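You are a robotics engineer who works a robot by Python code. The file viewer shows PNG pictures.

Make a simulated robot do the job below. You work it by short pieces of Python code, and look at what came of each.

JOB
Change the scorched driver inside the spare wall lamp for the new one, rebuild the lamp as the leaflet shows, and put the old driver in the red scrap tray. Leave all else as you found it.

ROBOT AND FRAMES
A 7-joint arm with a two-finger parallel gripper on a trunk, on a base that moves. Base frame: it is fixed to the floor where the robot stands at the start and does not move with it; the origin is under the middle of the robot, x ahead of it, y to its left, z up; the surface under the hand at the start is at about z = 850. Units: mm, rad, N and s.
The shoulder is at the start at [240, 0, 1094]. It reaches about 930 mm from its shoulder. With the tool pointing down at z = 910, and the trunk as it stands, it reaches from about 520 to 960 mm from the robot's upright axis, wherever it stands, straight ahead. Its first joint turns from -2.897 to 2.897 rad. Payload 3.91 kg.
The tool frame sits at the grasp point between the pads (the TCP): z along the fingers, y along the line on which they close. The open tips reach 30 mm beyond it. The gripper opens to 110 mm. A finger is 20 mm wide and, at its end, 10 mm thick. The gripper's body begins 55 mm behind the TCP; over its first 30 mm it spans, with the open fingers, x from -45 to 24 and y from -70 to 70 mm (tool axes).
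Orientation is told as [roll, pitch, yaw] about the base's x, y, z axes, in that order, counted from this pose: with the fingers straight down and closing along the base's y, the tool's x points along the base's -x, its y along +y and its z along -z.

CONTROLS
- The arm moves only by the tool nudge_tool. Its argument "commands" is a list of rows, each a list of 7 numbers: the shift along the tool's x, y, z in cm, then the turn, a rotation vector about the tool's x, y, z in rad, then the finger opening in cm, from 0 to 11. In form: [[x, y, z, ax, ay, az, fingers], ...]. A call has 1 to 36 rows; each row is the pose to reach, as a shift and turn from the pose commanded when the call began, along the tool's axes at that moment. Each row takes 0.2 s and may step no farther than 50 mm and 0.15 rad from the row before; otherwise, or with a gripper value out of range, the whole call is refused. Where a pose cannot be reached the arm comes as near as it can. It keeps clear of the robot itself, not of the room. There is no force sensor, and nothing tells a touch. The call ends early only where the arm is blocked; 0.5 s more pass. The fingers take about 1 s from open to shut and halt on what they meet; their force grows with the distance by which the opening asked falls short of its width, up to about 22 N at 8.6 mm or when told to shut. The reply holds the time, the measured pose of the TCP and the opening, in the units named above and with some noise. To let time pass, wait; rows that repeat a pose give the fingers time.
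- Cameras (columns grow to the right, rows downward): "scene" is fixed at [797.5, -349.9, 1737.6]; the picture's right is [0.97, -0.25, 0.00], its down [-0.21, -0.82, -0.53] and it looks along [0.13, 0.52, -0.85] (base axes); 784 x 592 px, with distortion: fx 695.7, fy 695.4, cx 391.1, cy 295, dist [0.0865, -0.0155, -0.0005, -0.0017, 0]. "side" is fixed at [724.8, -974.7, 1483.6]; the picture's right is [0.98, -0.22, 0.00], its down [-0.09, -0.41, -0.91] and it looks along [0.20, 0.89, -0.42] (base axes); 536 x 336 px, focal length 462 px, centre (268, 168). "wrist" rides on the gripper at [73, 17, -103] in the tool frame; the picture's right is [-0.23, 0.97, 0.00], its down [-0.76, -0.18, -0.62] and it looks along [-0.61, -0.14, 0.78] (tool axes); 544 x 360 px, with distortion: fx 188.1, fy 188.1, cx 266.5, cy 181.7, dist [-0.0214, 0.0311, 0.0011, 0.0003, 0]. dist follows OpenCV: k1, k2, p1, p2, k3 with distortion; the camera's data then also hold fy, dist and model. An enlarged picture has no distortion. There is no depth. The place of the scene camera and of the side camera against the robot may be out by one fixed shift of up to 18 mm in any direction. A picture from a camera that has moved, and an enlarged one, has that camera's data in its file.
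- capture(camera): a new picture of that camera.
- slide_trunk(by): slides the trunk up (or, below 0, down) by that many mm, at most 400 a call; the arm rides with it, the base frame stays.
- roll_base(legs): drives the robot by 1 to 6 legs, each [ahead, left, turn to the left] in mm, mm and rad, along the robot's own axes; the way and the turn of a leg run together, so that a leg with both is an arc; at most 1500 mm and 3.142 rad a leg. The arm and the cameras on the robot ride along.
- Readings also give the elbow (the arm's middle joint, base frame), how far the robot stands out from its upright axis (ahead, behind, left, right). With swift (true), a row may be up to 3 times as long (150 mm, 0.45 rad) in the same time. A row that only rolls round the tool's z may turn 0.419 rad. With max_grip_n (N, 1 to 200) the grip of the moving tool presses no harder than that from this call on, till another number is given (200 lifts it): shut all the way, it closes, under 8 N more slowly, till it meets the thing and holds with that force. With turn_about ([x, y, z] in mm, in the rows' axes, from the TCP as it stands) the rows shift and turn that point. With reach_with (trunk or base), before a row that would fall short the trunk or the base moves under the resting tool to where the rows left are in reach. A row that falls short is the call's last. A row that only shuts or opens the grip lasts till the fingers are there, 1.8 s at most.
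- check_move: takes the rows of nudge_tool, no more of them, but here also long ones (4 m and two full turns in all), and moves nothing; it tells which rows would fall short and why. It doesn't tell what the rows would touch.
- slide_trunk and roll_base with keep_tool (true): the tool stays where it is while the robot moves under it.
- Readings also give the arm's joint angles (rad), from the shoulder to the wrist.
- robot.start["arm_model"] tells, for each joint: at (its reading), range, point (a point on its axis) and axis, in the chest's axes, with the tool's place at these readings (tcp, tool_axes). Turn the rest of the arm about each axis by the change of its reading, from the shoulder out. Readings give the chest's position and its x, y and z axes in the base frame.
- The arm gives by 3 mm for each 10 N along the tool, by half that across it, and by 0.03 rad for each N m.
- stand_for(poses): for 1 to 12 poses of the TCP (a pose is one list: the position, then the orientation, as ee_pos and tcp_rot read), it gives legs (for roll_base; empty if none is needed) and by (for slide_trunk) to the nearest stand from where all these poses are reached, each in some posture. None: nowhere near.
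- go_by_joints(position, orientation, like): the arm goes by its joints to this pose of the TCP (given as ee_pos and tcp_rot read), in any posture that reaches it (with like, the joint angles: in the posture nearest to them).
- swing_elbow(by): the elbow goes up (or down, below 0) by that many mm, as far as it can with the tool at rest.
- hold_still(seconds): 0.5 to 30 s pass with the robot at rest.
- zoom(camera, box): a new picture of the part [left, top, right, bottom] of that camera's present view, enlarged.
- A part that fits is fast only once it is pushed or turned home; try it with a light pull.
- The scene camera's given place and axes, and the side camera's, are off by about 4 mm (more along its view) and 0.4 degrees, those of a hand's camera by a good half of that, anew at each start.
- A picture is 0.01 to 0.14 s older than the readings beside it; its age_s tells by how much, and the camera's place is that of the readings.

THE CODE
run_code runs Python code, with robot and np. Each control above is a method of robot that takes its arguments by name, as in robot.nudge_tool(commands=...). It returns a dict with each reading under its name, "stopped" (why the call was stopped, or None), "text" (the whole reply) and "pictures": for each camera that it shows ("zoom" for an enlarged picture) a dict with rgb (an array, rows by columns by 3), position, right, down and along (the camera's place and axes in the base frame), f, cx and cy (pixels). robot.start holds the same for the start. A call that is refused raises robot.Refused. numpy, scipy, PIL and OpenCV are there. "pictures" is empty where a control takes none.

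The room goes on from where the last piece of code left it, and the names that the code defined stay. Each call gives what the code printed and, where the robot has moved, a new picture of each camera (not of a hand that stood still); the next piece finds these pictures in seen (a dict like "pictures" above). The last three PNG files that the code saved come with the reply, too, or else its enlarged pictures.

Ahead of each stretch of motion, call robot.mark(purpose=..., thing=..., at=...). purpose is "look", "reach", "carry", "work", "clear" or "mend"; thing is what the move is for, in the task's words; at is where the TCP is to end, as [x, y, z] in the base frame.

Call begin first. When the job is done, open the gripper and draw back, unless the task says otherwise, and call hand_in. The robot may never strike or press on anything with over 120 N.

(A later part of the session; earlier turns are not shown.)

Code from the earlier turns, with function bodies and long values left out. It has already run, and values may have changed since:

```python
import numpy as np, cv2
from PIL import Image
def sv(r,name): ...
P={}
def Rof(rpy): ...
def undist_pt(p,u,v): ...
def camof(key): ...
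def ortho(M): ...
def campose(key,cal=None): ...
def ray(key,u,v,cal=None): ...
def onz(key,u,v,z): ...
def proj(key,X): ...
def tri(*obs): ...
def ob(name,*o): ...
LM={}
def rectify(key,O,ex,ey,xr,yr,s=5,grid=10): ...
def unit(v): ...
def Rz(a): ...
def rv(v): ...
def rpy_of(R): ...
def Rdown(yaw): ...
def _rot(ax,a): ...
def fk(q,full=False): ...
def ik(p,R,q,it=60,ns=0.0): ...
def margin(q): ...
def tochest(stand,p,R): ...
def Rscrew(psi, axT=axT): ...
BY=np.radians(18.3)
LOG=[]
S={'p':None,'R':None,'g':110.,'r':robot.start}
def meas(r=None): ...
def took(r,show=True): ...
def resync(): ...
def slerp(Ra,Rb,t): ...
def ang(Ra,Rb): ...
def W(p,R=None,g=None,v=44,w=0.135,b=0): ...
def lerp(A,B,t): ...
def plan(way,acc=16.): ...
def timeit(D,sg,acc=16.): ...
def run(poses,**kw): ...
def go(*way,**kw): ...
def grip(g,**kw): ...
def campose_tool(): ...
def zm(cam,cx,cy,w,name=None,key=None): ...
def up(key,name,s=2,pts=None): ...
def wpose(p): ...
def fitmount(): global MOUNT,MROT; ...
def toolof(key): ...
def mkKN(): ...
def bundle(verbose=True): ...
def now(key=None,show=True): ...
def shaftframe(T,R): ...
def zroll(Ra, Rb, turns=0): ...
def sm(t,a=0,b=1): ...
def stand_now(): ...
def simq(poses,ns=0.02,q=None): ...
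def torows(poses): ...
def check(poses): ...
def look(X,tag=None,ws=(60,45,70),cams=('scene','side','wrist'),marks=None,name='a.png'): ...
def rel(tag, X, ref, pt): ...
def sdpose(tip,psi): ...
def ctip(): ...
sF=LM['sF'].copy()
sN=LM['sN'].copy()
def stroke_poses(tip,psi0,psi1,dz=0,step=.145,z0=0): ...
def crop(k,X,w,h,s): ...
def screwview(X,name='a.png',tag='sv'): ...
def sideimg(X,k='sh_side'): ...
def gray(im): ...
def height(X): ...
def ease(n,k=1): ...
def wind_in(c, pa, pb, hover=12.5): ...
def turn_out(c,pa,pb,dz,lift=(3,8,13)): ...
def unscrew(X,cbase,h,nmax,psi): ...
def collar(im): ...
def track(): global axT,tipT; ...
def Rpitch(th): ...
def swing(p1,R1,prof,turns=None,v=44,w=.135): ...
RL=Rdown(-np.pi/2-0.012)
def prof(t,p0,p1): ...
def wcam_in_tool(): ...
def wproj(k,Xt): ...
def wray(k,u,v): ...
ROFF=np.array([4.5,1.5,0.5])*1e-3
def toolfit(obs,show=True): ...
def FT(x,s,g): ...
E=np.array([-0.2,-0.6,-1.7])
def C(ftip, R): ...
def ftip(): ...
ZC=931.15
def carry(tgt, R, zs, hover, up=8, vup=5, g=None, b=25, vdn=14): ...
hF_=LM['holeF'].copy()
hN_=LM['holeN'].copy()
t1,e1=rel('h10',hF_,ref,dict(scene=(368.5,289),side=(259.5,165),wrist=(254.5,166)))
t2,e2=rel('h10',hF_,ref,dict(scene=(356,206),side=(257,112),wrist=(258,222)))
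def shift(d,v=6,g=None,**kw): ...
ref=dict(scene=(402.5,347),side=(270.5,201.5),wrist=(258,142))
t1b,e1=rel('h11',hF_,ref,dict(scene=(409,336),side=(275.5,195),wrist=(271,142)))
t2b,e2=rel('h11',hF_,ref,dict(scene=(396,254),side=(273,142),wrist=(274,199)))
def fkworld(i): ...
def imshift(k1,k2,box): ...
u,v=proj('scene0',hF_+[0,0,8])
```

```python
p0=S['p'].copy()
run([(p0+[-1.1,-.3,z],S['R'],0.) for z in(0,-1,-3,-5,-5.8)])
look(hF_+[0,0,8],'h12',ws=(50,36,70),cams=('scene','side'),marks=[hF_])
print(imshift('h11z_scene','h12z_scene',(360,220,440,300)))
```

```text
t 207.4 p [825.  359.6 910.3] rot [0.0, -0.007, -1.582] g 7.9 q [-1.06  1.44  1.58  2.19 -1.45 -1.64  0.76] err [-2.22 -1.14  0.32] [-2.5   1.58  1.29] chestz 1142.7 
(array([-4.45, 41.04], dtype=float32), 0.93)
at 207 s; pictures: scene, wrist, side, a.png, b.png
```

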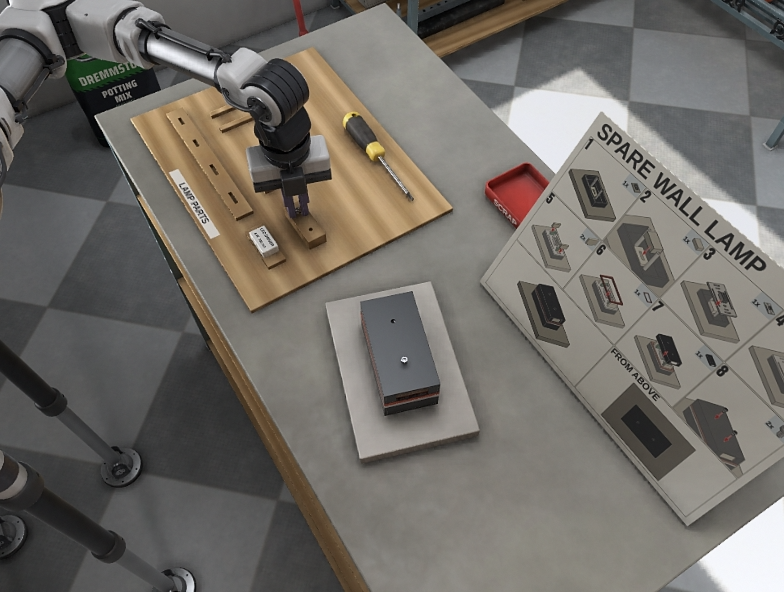

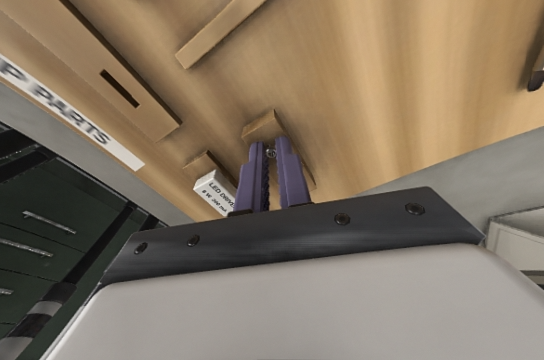

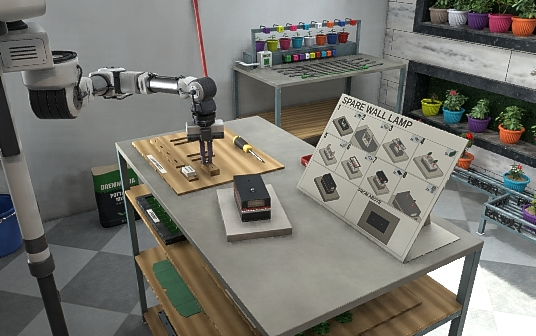

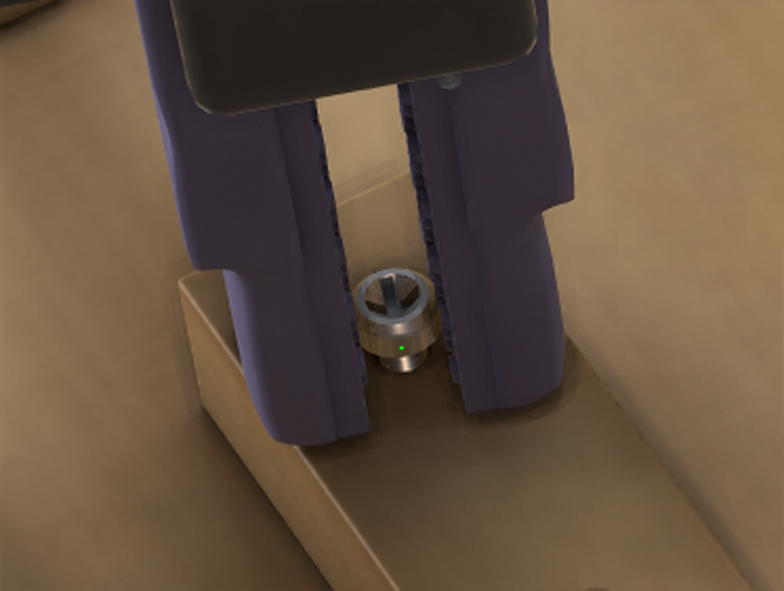

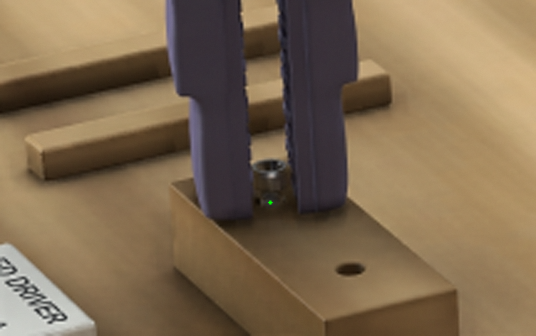

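```python
BLK_F=(S['p'].copy(),S['R'].copy())
def ringcentre(X,k):
    # bright ring of a screw head seen by the scene camera
    im=rectify(k,X,[1,0,0],[0,1,0],(-8,8),(-8,8),s=20,grid=0);return im
im=screwview(sN+[0,0,4.2],name=None)[:,:640];Image.fromarray(im).save('d.png')
def carry(tgt,R,zs,hover,up=8,vup=5,g=None,b=25,slow=10,vs=5,g0=None):
    f0=ftip();R0_=rv(ROFF)@S['R'];tgt=np.asarray(tgt,float);way=[]
    if up: way.append(W(*C(f0+[0,0,up],R0_),v=vup,g=g0))
    a_=np.array([f0[0],f0[1],max(zs,f0[2]+up+.5)]);b_=np.array([tgt[0],tgt[1],max(zs,tgt[2]+hover+slow+.5)])
    way.append(W(*C(a_,R0_),v=30,g=g0,b=(min(b,a_[2]-f0[2]-up),b)))
    way.append(W(*C(b_,R),g=g,b=(1.6*b,min(b,b_[2]-tgt[2]-hover-slow))))
    way.append(W(*C(tgt+[0,0,hover+slow],R),v=24))
    way.append(W(*C(tgt+[0,0,hover],R),v=vs))
    return plan(way,acc=13.)
scN=np.array([sN[0]-.1,sN[1]+0.1,ZC+1.5])
robot.mark(purpose='clear',thing='far screw',at=(S['p']+[0,0,20]).tolist())
grip(20)
robot.mark(purpose='reach',thing='near screw',at=C(scN,RL)[0].tolist())
pl=carry(scN,RL,958,0,up=6,vup=10)
print(np.array([p+R@[0,0,30] for p,R,g in pl])[[0,1,2,3,4,-8,-7,-6,-5,-4,-3,-2,-1]])
run(pl)
look(sN+[0,0,4],'h13',ws=(60,40,110),cams=('scene','wrist'))
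u,v=proj('side0',hF_);zm('side',u,v,30,'b.png');
```

```text
t 208.0 p [825.2 361.8 909.1] rot [0.0, -0.007, -1.582] g 20.0 q [-1.06  1.44  1.58  2.19 -1.45 -1.64  0.77] err [-2.02  1.06 -0.88] [-2.5   1.58  1.29] chestz 1142.7 
[[827.27 360.61 885.61]
 [827.27 360.61 900.5 ]
 [827.27 360.61 926.39]
 [828.94 354.35 953.66]
 [838.22 319.61 959.7 ]
 [881.29 158.33 959.7 ]
 [892.06 118.01 959.7 ]
 [901.72  81.86 959.7 ]
 [908.45  56.63 958.46]
 [912.16  42.78 950.3 ]
 [912.16  42.78 942.84]
 [912.16  42.78 938.09]
 [912.16  42.78 934.35]]
t 211.8 p [911.4  42.  961.9] rot [0.0, -0.005, -1.582] g 20.0 q [-0.14  1.55  1.5   1.77 -1.56 -1.64  0.26] err [-0.71 -0.91 -2.45] [-0.5   1.56  1.29] chestz 1145.9
at 212 s; pictures: scene, wrist, side, a.png, c.png, b.png
```

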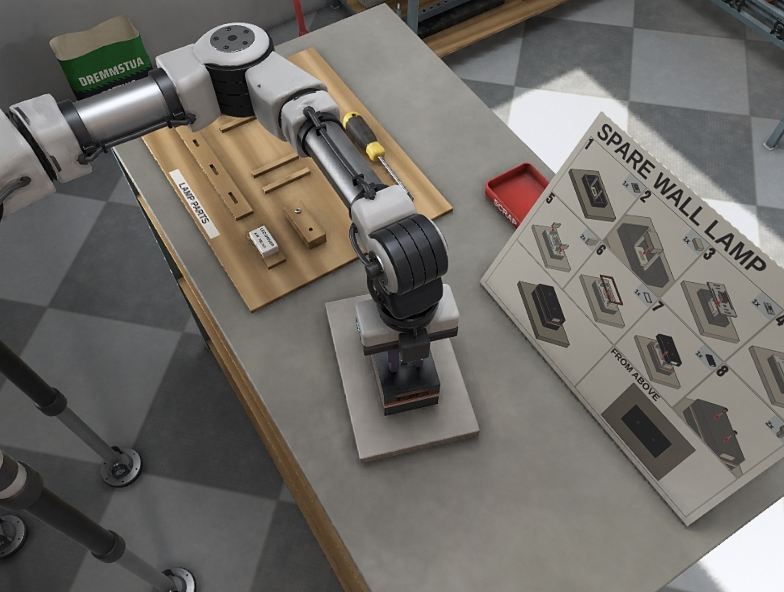

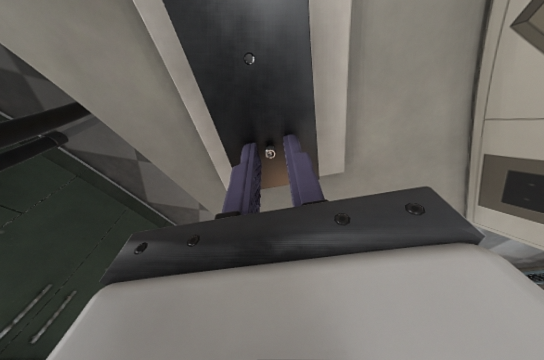

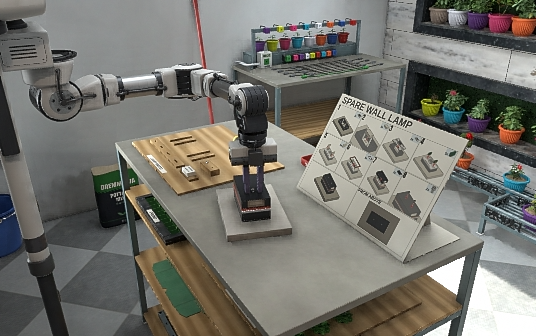

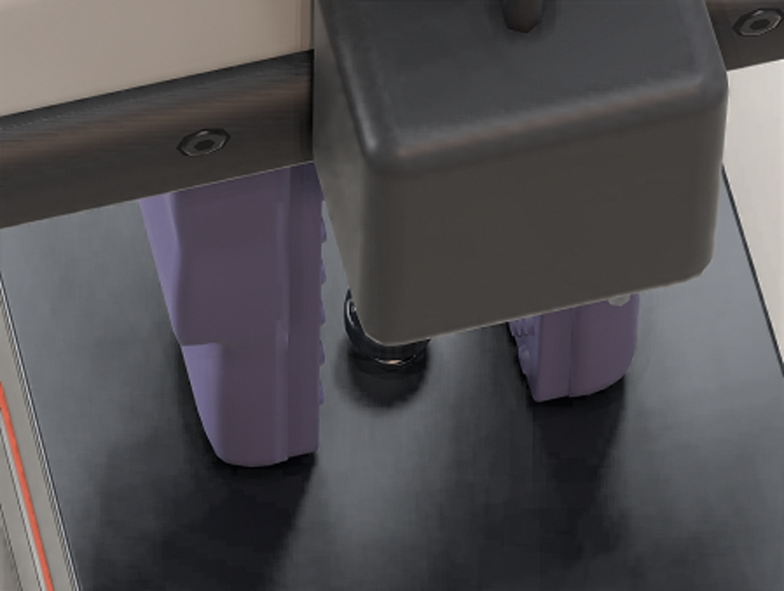

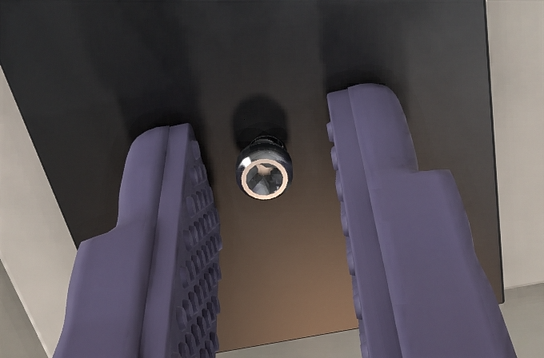

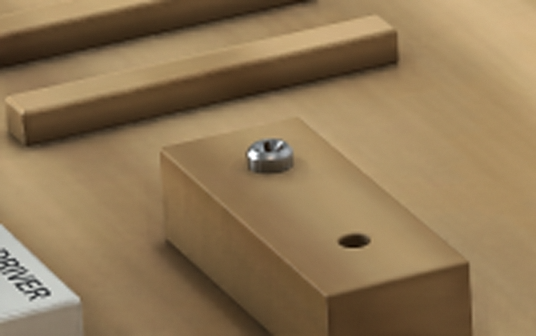

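```python
grip(0)
print('offset of last good placing',BLK_F[0]-C(hF_+[0,0,1],RL)[0])
pl=carry(hN_+[0.9,-0.6,0],RL,958,8.5)
robot.mark(purpose='carry',thing='near screw to the screw block',at=C(hN_+[0,0,1],RL)[0].tolist())
run(pl)
look(hN_+[0,0,6],'h14',ws=(44,30,60),marks=[hN_])
```

```text
t 213.1 p [911.2  42.  961.9] rot [-0.002, -0.005, -1.582] g 8.2 q [-0.14  1.55  1.5   1.77 -1.56 -1.64  0.26] err [-0.91 -0.91 -2.45] [-0.48  3.56  1.28] chestz 1145.9 
offset of last good placing [ 0.9 -1.5 -0.5]
t 216.8 p [839.4 324.7 916.2] rot [-0.002, -0.005, -1.582] g 8.2 q [-0.95  1.47  1.57  2.18 -1.49 -1.63  0.67] err [-0.39  1.02 -1.75] [-0.48  3.56  1.28] chestz 1138.9
at 217 s; pictures: scene, wrist, side, a.png, b.png, c.png
```

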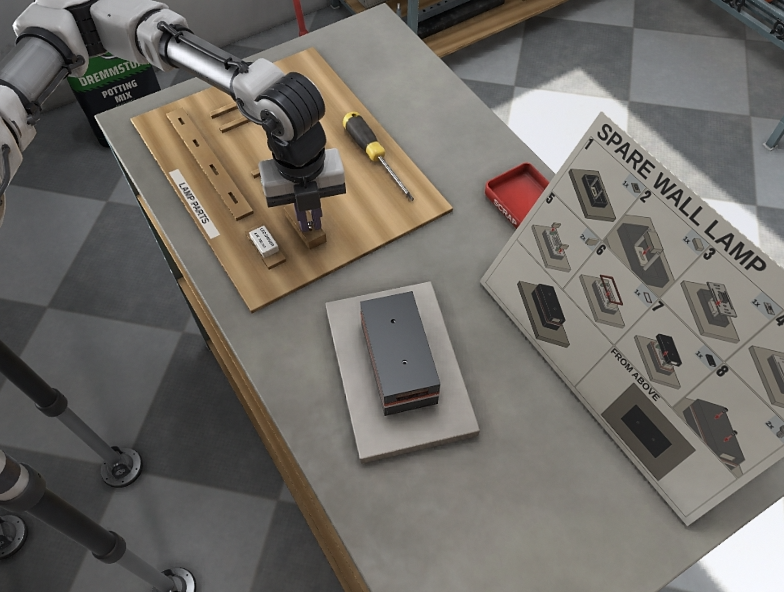

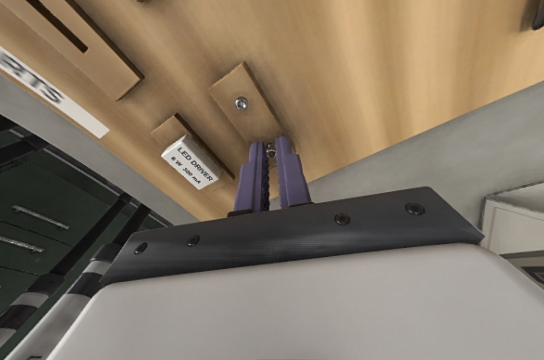

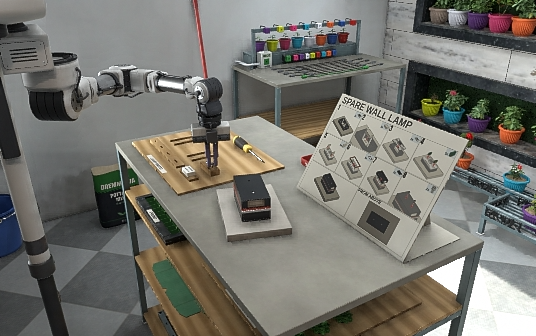

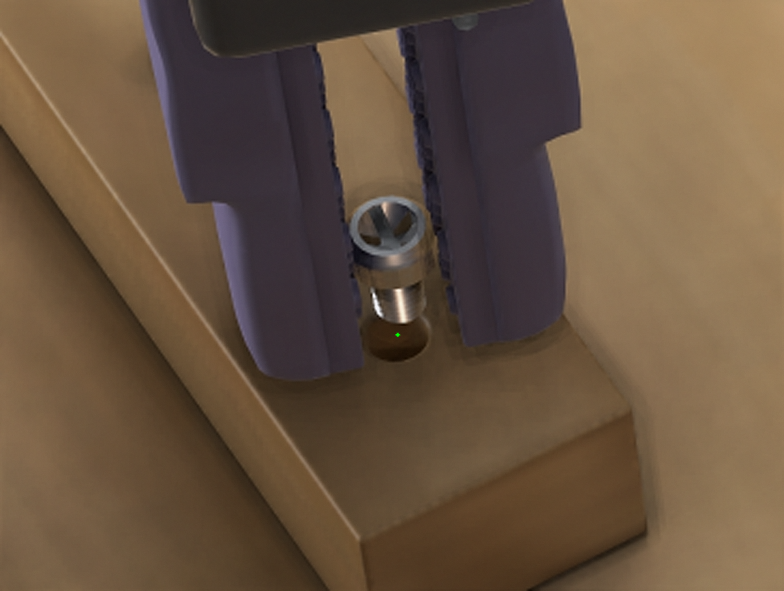

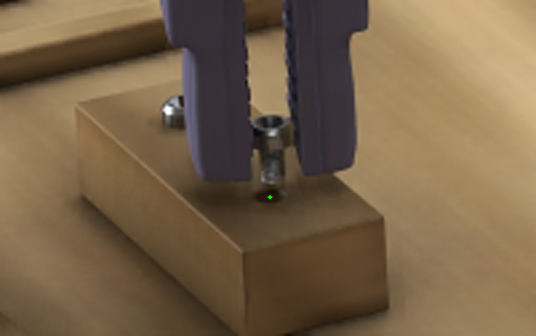

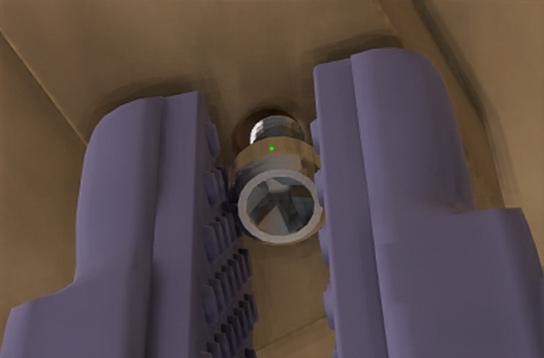

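```python
ref=dict(scene=(395.5,335),side=(269.5,197),wrist=(266,136))
t1,e1=rel('h14',hN_,ref,dict(scene=(399.5,304),side=(273,180),wrist=(276,139)))
t2,e2=rel('h14',hN_,ref,dict(scene=(387,224),side=(270.5,122),wrist=(281,206)))
d=t1-hN_;print(d,e1,t2-hN_,e2)
p0=S['p'].copy();dz=-(d[2]+4.6)
if np.abs(d[:2]).max()<2:
    run([(p0+[-d[0],-d[1],z],S['R'],0.) for z in(-.5,-2,-4,dz+1,dz)])
    look(hN_+[0,0,6],'h15',ws=(44,30,60),cams=('scene',),marks=[hN_])
    print(imshift('h14z_scene','h15z_scene',(350,190,430,270)))
```

```text
[1.   1.14 3.06] [0.1, 0.07, 0.13] [ 1.1   1.29 15.28] [0.19, 0.06, 0.19]
t 217.9 p [837.1 323.5 910. ] rot [-0.002, -0.007, -1.582] g 8.2 q [-0.95  1.46  1.58  2.18 -1.47 -1.62  0.67] err [-1.69  0.95 -0.29] [-2.48  3.58  1.28] chestz 1138.7 
(array([-7.1 , 64.63], dtype=float32), 0.93)
at 218 s; pictures: scene, wrist, side, a.png
```

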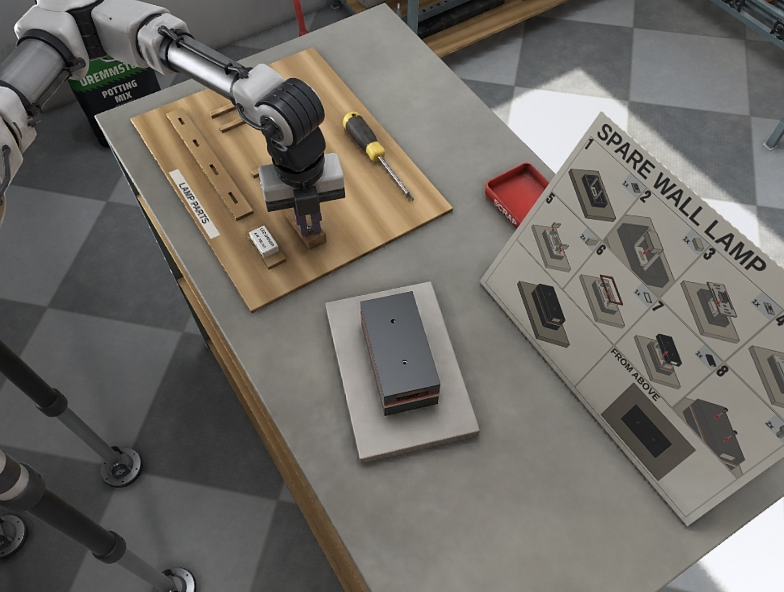

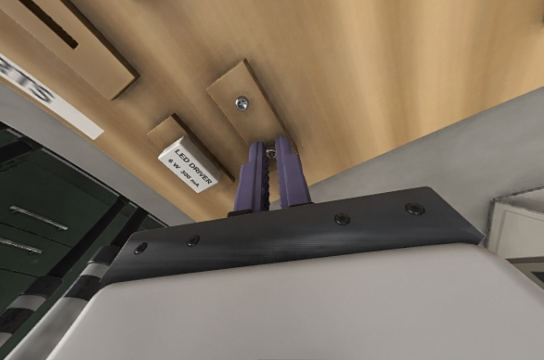

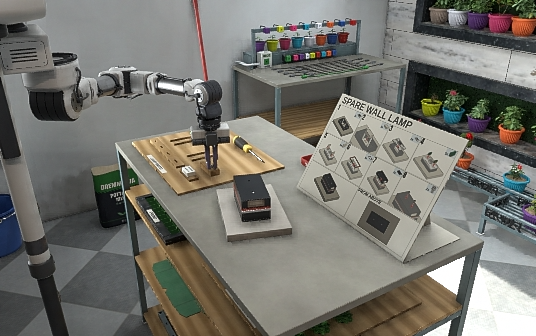

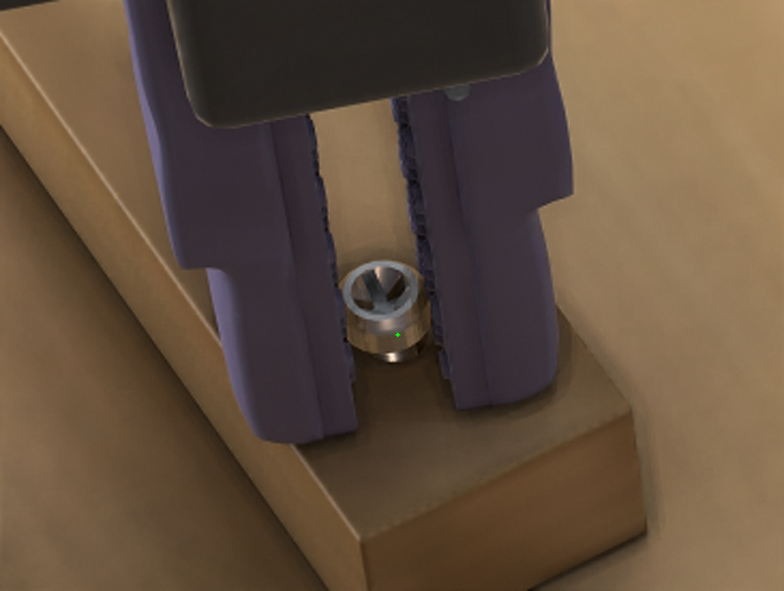

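```python
BLK_N=(S['p'].copy(),S['R'].copy())
LC=(LM['FL']+LM['FR']+LM['NL']+LM['NR'])/4;LY=-0.013
ex=Rz(LY)[:,0];ey=Rz(LY)[:,1];ez=np.array([0,0,1.]);O0=np.array([LC[0],LC[1],0.]);print(LC)
def LP(x,y,z): return O0+ex*x+ey*y+ez*z
u,v=proj('side0',LP(0,-71,900));zm('side',u,v,60,None,'nf_side')
u,v=proj('scene0',LP(0,0,915));zm('scene',u,v,170,None,'ref_closed_scene')
Image.fromarray(rectify('nf_side',LP(0,-71.3,0),ex,ez,(-45,45),(862,940),s=9,grid=5)).save('a.png')
robot.mark(purpose='clear',thing='near screw',at=(S['p']+[0,0,20]).tolist())
grip(20)
tg=LP(0,0,914)
robot.mark(purpose='reach',thing='cover',at=C(tg,RL)[0].tolist())
RL=Rdown(-np.pi/2+LY)
pl=carry(tg,RL,955,0,up=6,vup=10,g=92,slow=6,vs=8,b=20)
print(np.array([np.r_[p+R@[0,0,30],g] for p,R,g in pl]))
run(pl)
u,v=proj('side0',LP(0,0,920));zm('side',u,v,80,'b.png','cov_side');
```

```text
[912.5   72.85 931.04]
t 218.5 p [837.2 323.6 910. ] rot [0.0, -0.007, -1.582] g 20.2 q [-0.95  1.46  1.58  2.18 -1.47 -1.62  0.67] err [-1.59  1.05 -0.29] [-2.5   1.58  1.29] chestz 1138.7 
[[838.83 322.41 886.34  20.  ]
 [838.83 322.41 902.66  20.  ]
 [838.83 322.41 930.42  20.  ]
 [842.36 310.52 955.79  92.  ]
 [854.02 271.23 956.7   92.  ]
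 [866.41 229.47 956.7   92.  ]
 [878.8  187.72 956.7   92.  ]
 [891.19 145.97 956.7   92.  ]
 [902.31 108.46 956.7   92.  ]
 [909.9   82.91 953.29  92.  ]
 [912.74  73.32 934.54  92.  ]
 [912.74  73.32 921.13  92.  ]
 [912.74  73.32 915.7   92.  ]]
t 221.5 p [910.5  74.7 943.5] rot [-0.001, -0.002, -1.581] g 91.9 q [-0.22  1.55  1.53  1.82 -1.56 -1.62  0.3 ] err [-2.2   1.25 -2.2 ] [2.51 2.53 3.29] chestz 1137.7
at 222 s; pictures: scene, wrist, side, a.png, b.png
```

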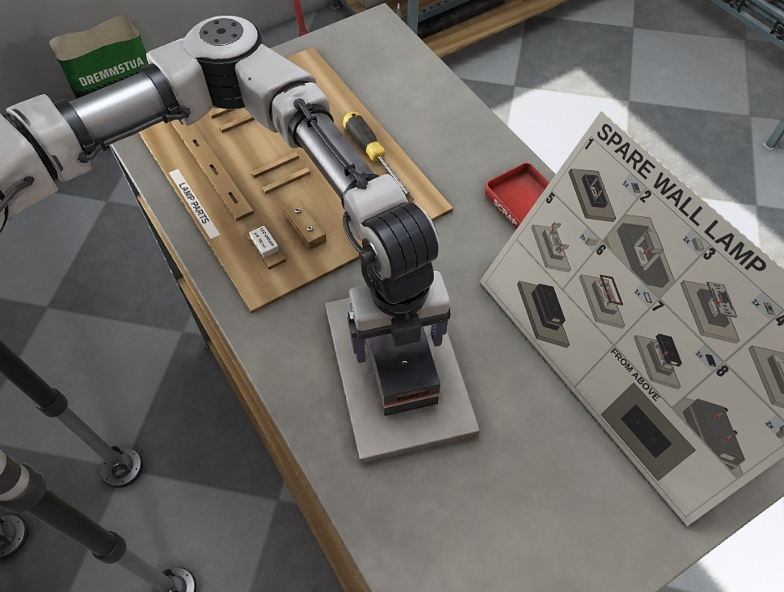

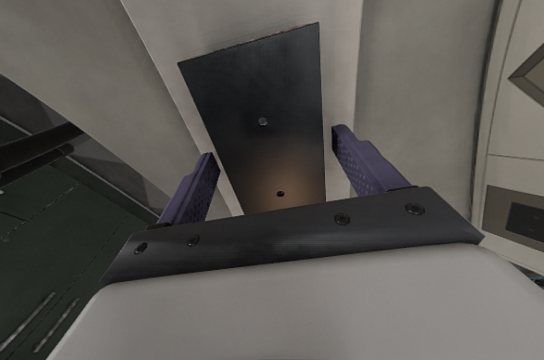

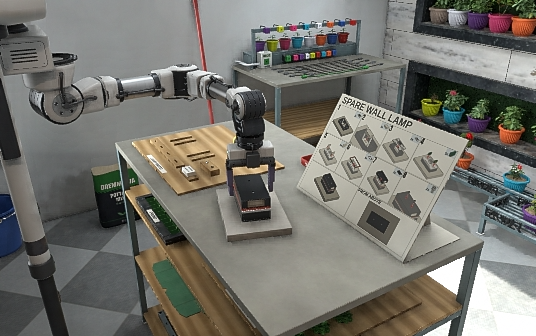

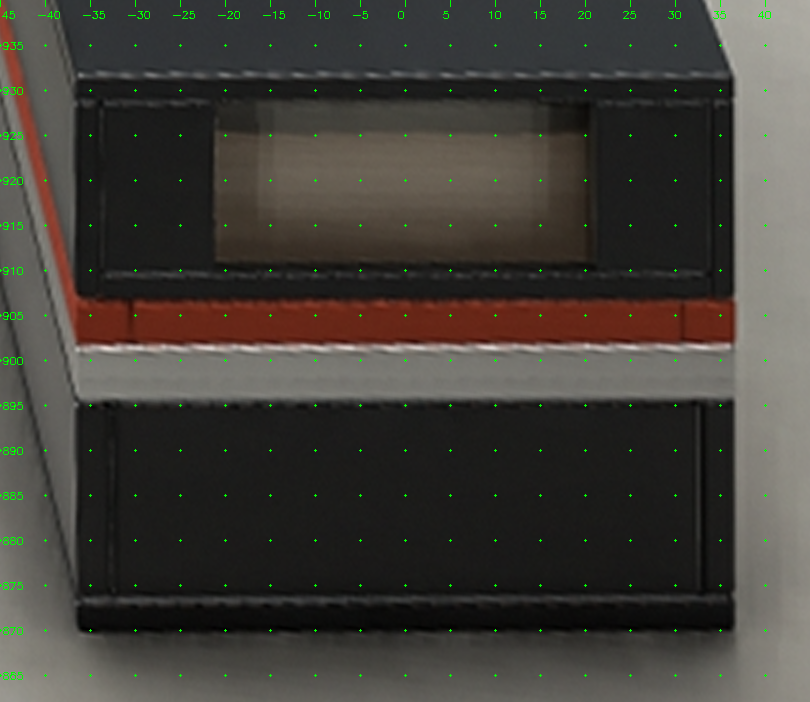

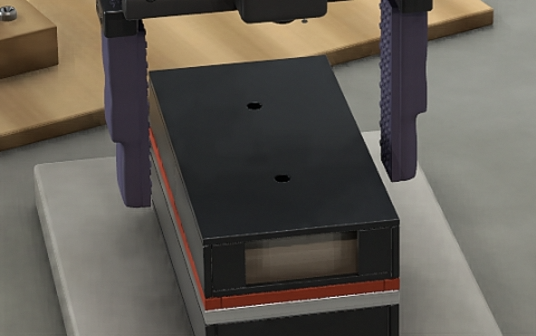

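```python
REC={}
def rec(name):
    REC[name]=(S['p'].copy(),S['R'].copy(),S['r']['grip_width'])
    r=robot.zoom(camera='wrist',box=[136,10,408,190]);P[name+'_wrist']=r['pictures']['zoom']
grip(0,max_grip_n=200)
rec('cover0');up('cover0_wrist','a.png',2)
T,R=S['p']+E,rv(ROFF)@S['R']
for n in['FL','FR']:print(n,wproj('cover0_wrist',R.T@(LM[n]-T)))
print(wproj('cover0_wrist',R.T@(np.array([sF[0],sF[1],ZC])-T)))
```

```text
t 222.7 p [911.   74.8 943.6] rot [-0.001, -0.002, -1.581] g 72.6 q [-0.22  1.55  1.53  1.82 -1.56 -1.62  0.3 ] err [-1.7   1.35 -2.1 ] [2.51 2.53 3.29] chestz 1137.7 
FL [ 82.85 107.96]
FR [360.82  25.29]
[252.72 221.78]
at 223 s; pictures: scene, wrist, side, a.png
```

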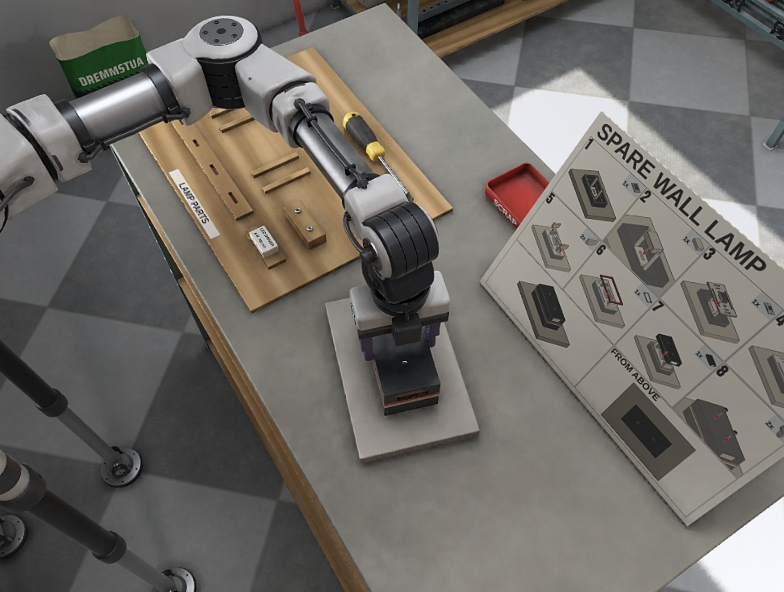

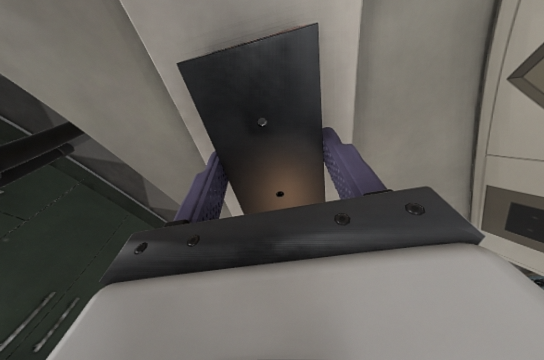

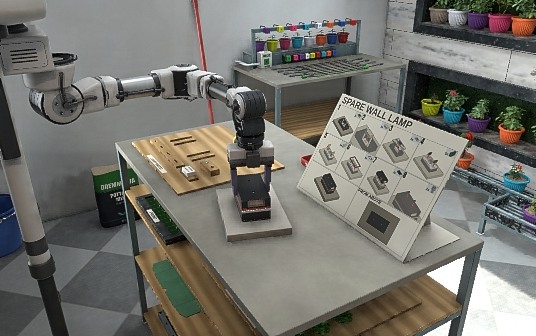

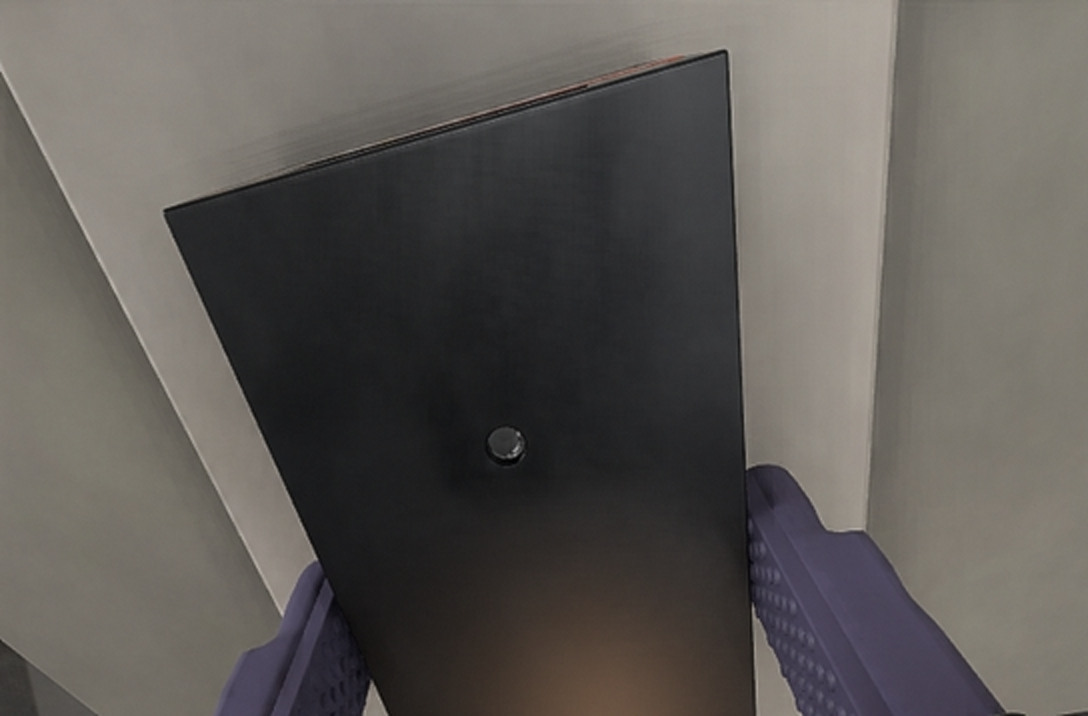

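```python
nb=np.array([np.cos(BY),np.sin(BY),0]);tb=np.array([-np.sin(BY),np.cos(BY),0])
def BP(n,t,z): return nb*n+tb*t+ez*z
COVP=BP(1003,64,0)
robot.mark(purpose='carry',thing='cover to the parts board',at=(COVP+[0,0,897]).tolist())
go(W(S['p']+[0,0,6],S['R'],v=4),W(S['p']+[0,0,40],S['R'],v=14))
u,v=proj('side0',LP(0,0,930));zm('side',u,v,90,'b.png','cov1_side');
```

```text
t 224.2 p [912.6  72.9 982.1] rot [-0.001, -0.002, -1.581] g 72.6 q [-0.21  1.62  1.47  1.8  -1.65 -1.66  0.3 ] err [-0.1  -0.55 -3.6 ] [2.51 2.53 3.29] chestz 1129.9
at 224 s; pictures: scene, wrist, side, b.png
```

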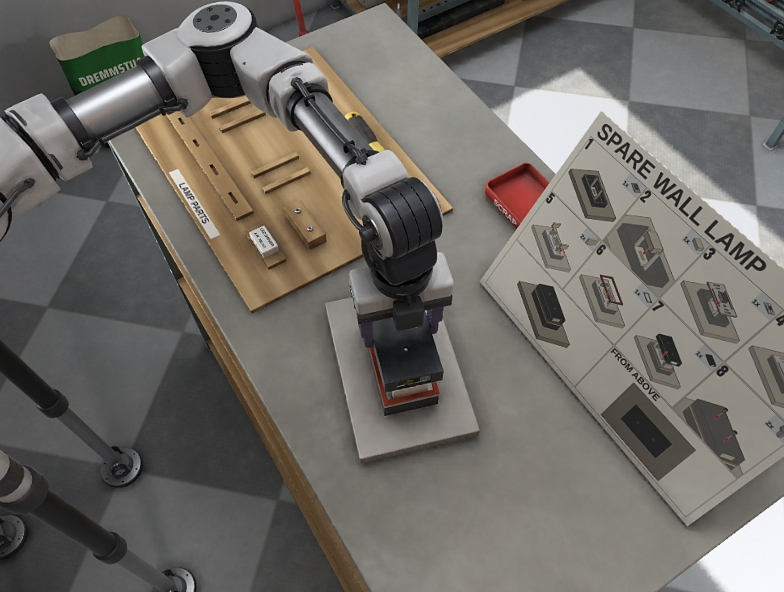

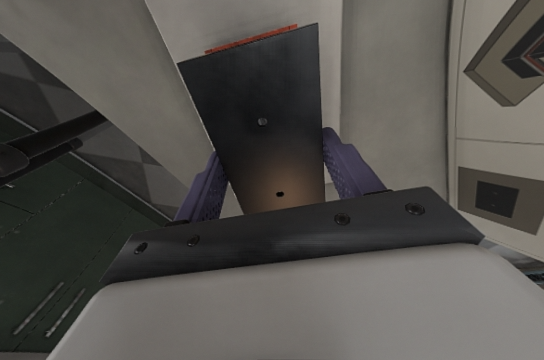

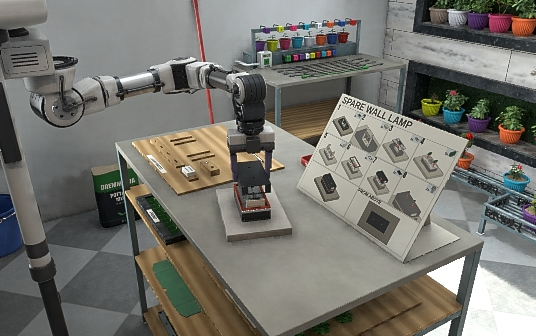

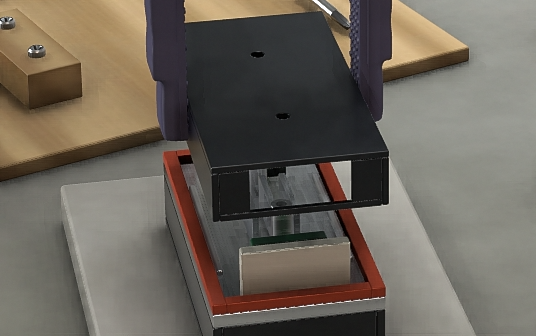

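```python
print(LM['blkNLb'],LM['dhNLb'],LM['r3R'],LM['r4R'],LM['r1R'],LM['r2R'])
ZB=858.9
RB=Rdown(-np.pi/2+BY)
tg=COVP+[0,0,ZB+7.2-0.4]
pl=carry(tg,RB,955,0,up=0,slow=8,vs=4,b=30)
print(np.array([np.r_[p+R@[0,0,30],g] for p,R,g in pl]))
run(pl)
rec('cover1')
u,v=proj('side0',COVP+[0,0,870]);zm('side',u,v,80,'b.png');
```

```text
[830.64 299.81 859.01] [763.94 277.59 859.15] [849.35 492.66 862.98] [861.88 452.76 864.76] [799.56 642.5  865.32] [811.74 605.15 864.62]
[[913.11  78.99 956.38   0.  ]
 [914.23  96.28 956.68   0.  ]
 [916.11 125.1  956.7    0.  ]
 [918.67 164.48 956.7    0.  ]
 [921.36 205.88 956.7    0.  ]
 [924.05 247.27 956.7    0.  ]
 [926.74 288.66 956.7    0.  ]
 [929.23 327.09 956.7    0.  ]
 [931.   354.21 953.57   0.  ]
 [932.18 372.44 941.1    0.  ]
 [932.42 376.16 919.14   0.  ]
 [932.42 376.16 896.52   0.  ]
 [932.42 376.16 879.9    0.  ]
 [932.42 376.16 873.94   0.  ]
 [932.42 376.16 870.17   0.  ]
 [932.42 376.16 867.4    0.  ]]
t 227.7 p [931.1 375.7 895.3] rot [0.001, 0.0, -1.257] g 72.6 q [-0.84  1.49  1.57  1.82 -1.49 -1.59  0.59] err [-1.28 -0.6  -2.1 ] [ 4.82  0.54 -5.1 ] chestz 1127.9
at 228 s; pictures: scene, wrist, side, b.png
```

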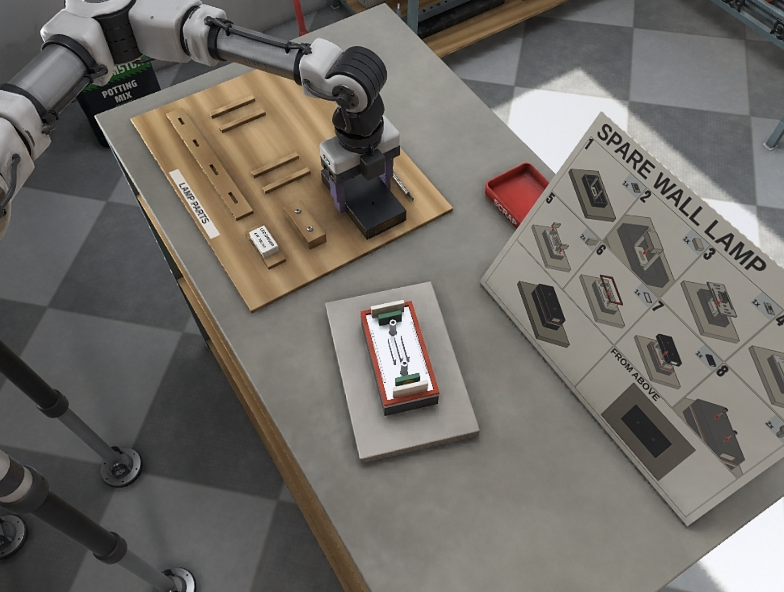

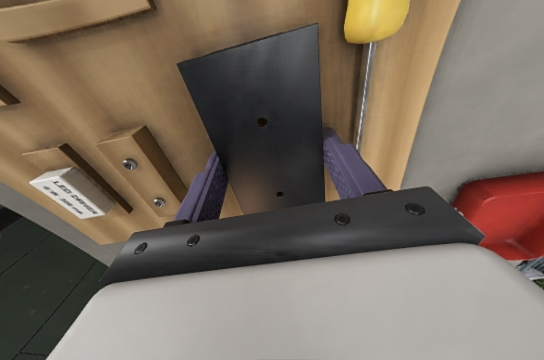

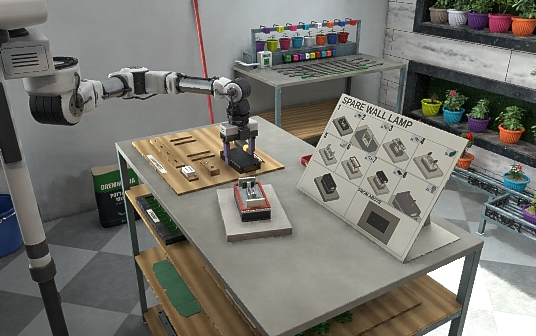

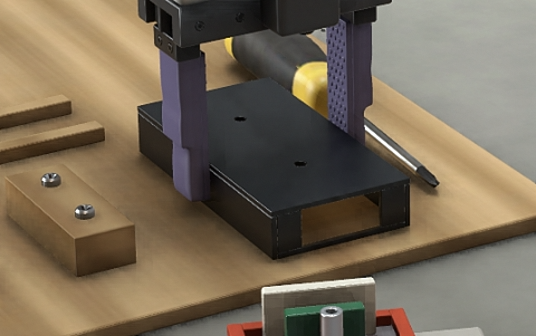

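```python
u,v=proj('scene0',LP(0,0,910));zm('scene',u,v,170,'a.png','open_scene')
u,v=proj('side0',LP(0,0,908));zm('side',u,v,80,'b.png','open_side');up('open_side','b.png',2)
u,v=proj('scene0',LP(0,-48,912));zm('scene',u,v,85,None,'openN_scene')
u,v=proj('scene0',LP(0,48,912));zm('scene',u,v,85,None,'openF_scene')
Image.fromarray(np.vstack([P['openF_scene']['rgb'],P['openN_scene']['rgb']])).save('c.png')
```

```text
at 228 s; pictures: a.png, b.png, c.png
```

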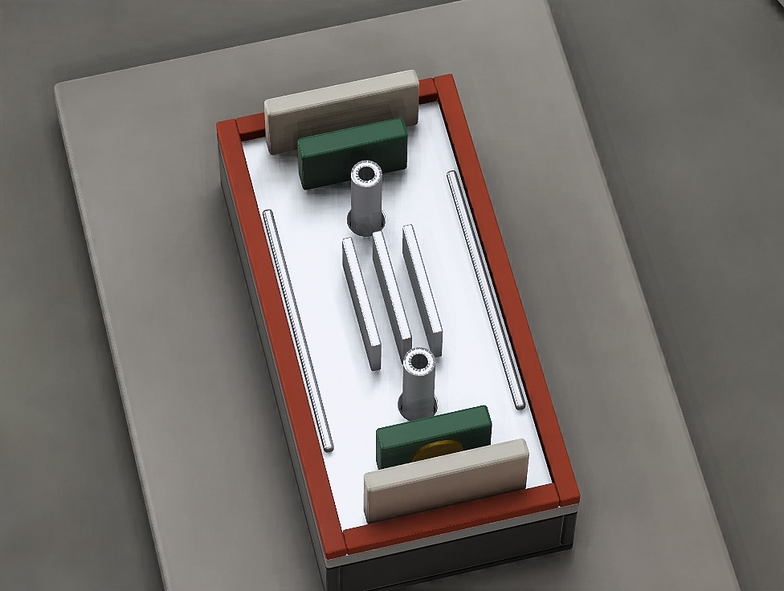

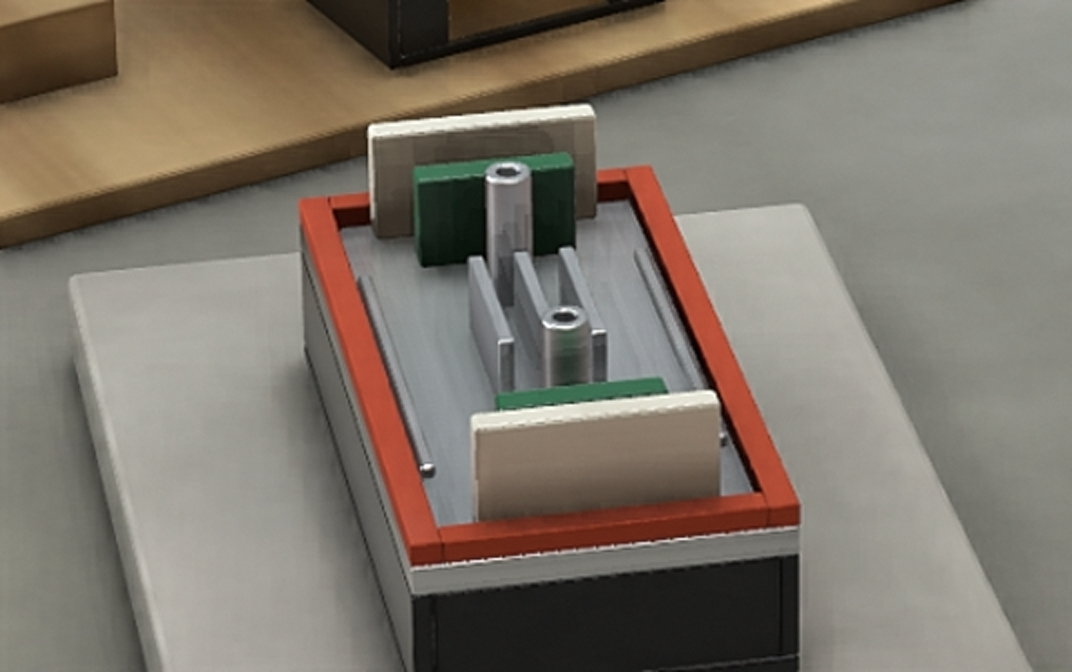

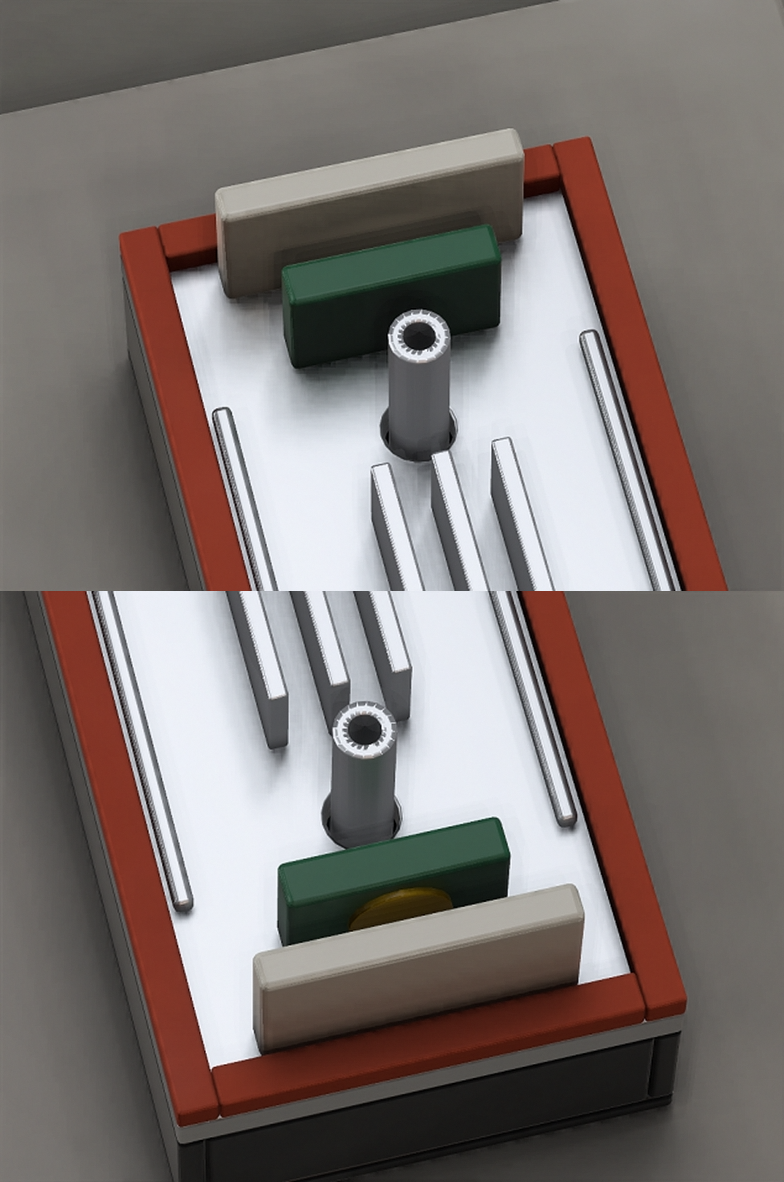

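```python
def L(X): X=np.asarray(X)-O0;return np.array([X@ex,X@ey,X[2]])
def B(X): X=np.asarray(X);return np.array([X@nb,X@tb,X[2]])
PART={}
for n,k,ua,ub in[('difF','openF_scene',(370,174),(482,122)),('ledF','openF_scene',(391.5,261),(494,167)),('ledN','openN_scene',(393,268),(581,393)),('difN','openN_scene',(418.5,346.5),(595,411)),('postF','openF_scene',(419.5,336),(508,171)),('postN','openN_scene',(364.5,139),(565,316)),('fin','openN_scene',(338,93),(549,332))]:
    X,e=tri((k,*ua),('open_side',ub[0]/2-.25,ub[1]/2-.25));PART[n]=X;print(n,L(X),e)
for n,k,pts in[('difF','openF_scene',[(216,189),(517,127),(223,222),(524,159)]),('ledF','openF_scene',[(282,266),(493,223),(289,299),(502,256)]),('ledN','openN_scene',[(278,275),(499,226),(286,311),(510,261)]),('difN','openN_scene',[(253,363),(575,292),(261,402),(584,330)])]:
    print(n,[L(onz(k,*p,PART[n][2]))[:2] for p in pts])
print('gasket',[L(onz(k,*p,906.8))[:2] for k,p in[('openF_scene',(120,233)),('openF_scene',(590,137)),('openF_scene',(163,259)),('openN_scene',(179,525)),('openN_scene',(686,412)),('openN_scene',(211,478))]])
print('plate hole',[L(onz(k,*p,901.8))[:2] for k,p in[('openF_scene',(380,432)),('openF_scene',(459,424)),('openN_scene',(321,234)),('openN_scene',(403,222))]],'post',[L(onz('openF_scene',*p,PART['postF'][2]))[:2] for p in[(388,340),(451,332)]])
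print('ribs',[L(onz(k,*p,903.3))[:2] for k,p in[('openF_scene',(222,413)),('openF_scene',(589,335)),('openN_scene',(183,313)),('openN_scene',(567,229))]])
ZR=(LM['rkNL'][2]+LM['rkNR'][2]+LM['rkFL'][2]+LM['rkFR'][2])/4;print('rack top',ZR,[B(LM[k]) for k in('rkNL','rkNR','rkFL','rkFR')])
SL={}
for n,k,pts in[('s1','rk_scene',[(171,198),(191,190),(196,237),(215,229)]),('s2','rk_scene',[(255,327),(275,318),(281,367),(302,358)]),('s3','rk2_scene',[(120,180),(140,171),(159,239),(179,231)]),('s4','rk2_scene',[(229,345),(249,336),(272,408),(292,399)])]:
    c=[onz(k,*p,866.5) for p in pts];SL[n]=np.mean(c,0);print(n,[B(x)[:2] for x in c],B(SL[n]))
print([B(LM[k]) for k in('r1L','r1R','r2L','r2R','r3L','r3R','r4L','r4R')])
```

```text
difF [ -0.07  61.56 924.9 ] [0.03, 0.03]
ledF [  0.06  48.46 921.14] [0.04, 0.04]
ledN [ -0.06 -48.14 921.39] [0.02, 0.02]
difN [ -0.04 -62.17 925.14] [0.04, 0.04]
postF [ -0.05  30.74 928.99] [0.03, 0.03]
postN [ -0.03 -31.54 929.03] [0.05, 0.05]
fin [ -0.72 -18.78 918.99] [0.16, 0.16]
difF [array([-22.81,  64.36]), array([23.02, 64.41]), array([-23.05,  58.58]), array([22.67, 58.76])]
ledF [array([-15.86,  51.4 ]), array([16.13, 51.3 ]), array([-16.12,  45.69]), array([16.05, 45.49])]
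ledN [array([-15.84, -45.44]), array([ 15.93, -45.36]), array([-16.07, -51.02]), array([ 16.05, -50.91])]
difN [array([-22.77, -59.25]), array([ 22.98, -59.27]), array([-23.08, -65.15]), array([ 22.68, -65.1 ])]
gasket [array([-36.53,  70.99]), array([36.38, 70.89]), array([-31.23,  65.05]), array([-36.45, -72.44]), array([ 36.31, -72.51]), array([-30.52, -66.66])]
plate hole [array([-5.86, 31.33]), array([ 5.86, 29.91]), array([ -6.02, -31.63]), array([  5.84, -32.54])] post [array([-4.66, 31.16]), array([ 4.52, 30.33])]
ribs [array([-28.09,  39.14]), array([28.17, 39.32]), array([-28.17, -39.73]), array([ 28.09, -39.78])]
rack top 865.1341997630066 [array([813.28, 134.52, 865.53]), array([842.79, 133.97, 865.51]), array([814.34, 405.77, 864.32]), array([843.87, 404.38, 865.17])]
s1 [array([825.8 , 383.07]), array([831.97, 382.97]), array([825.51, 364.68]), array([831.4 , 364.71])] [828.67 373.86 866.5 ]
s2 [array([825.18, 322.98]), array([831.38, 323.16]), array([824.98, 304.9 ]), array([831.37, 304.9 ])] [828.23 313.99 866.5 ]
s3 [array([825.04, 256.52]), array([831.1 , 256.59]), array([824.91, 231.06]), array([830.75, 230.77])] [827.95 243.73 866.5 ]
s4 [array([824.66, 186.59]), array([830.56, 186.55]), array([824.83, 160.68]), array([830.67, 160.61])] [827.68 173.61 866.5 ]
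[array([877.76, 360.04, 864.74]), array([960.86, 358.95, 865.32]), array([877.65, 320.14, 864.63]), array([960.7 , 319.67, 864.62]), array([877.26, 200.67, 864.46]), array([961.09, 201.05, 862.98]), array([876.61, 159.69, 865.24]), array([960.45, 159.23, 864.76])]
at 228 s; pictures: none, as the robot has not moved
```

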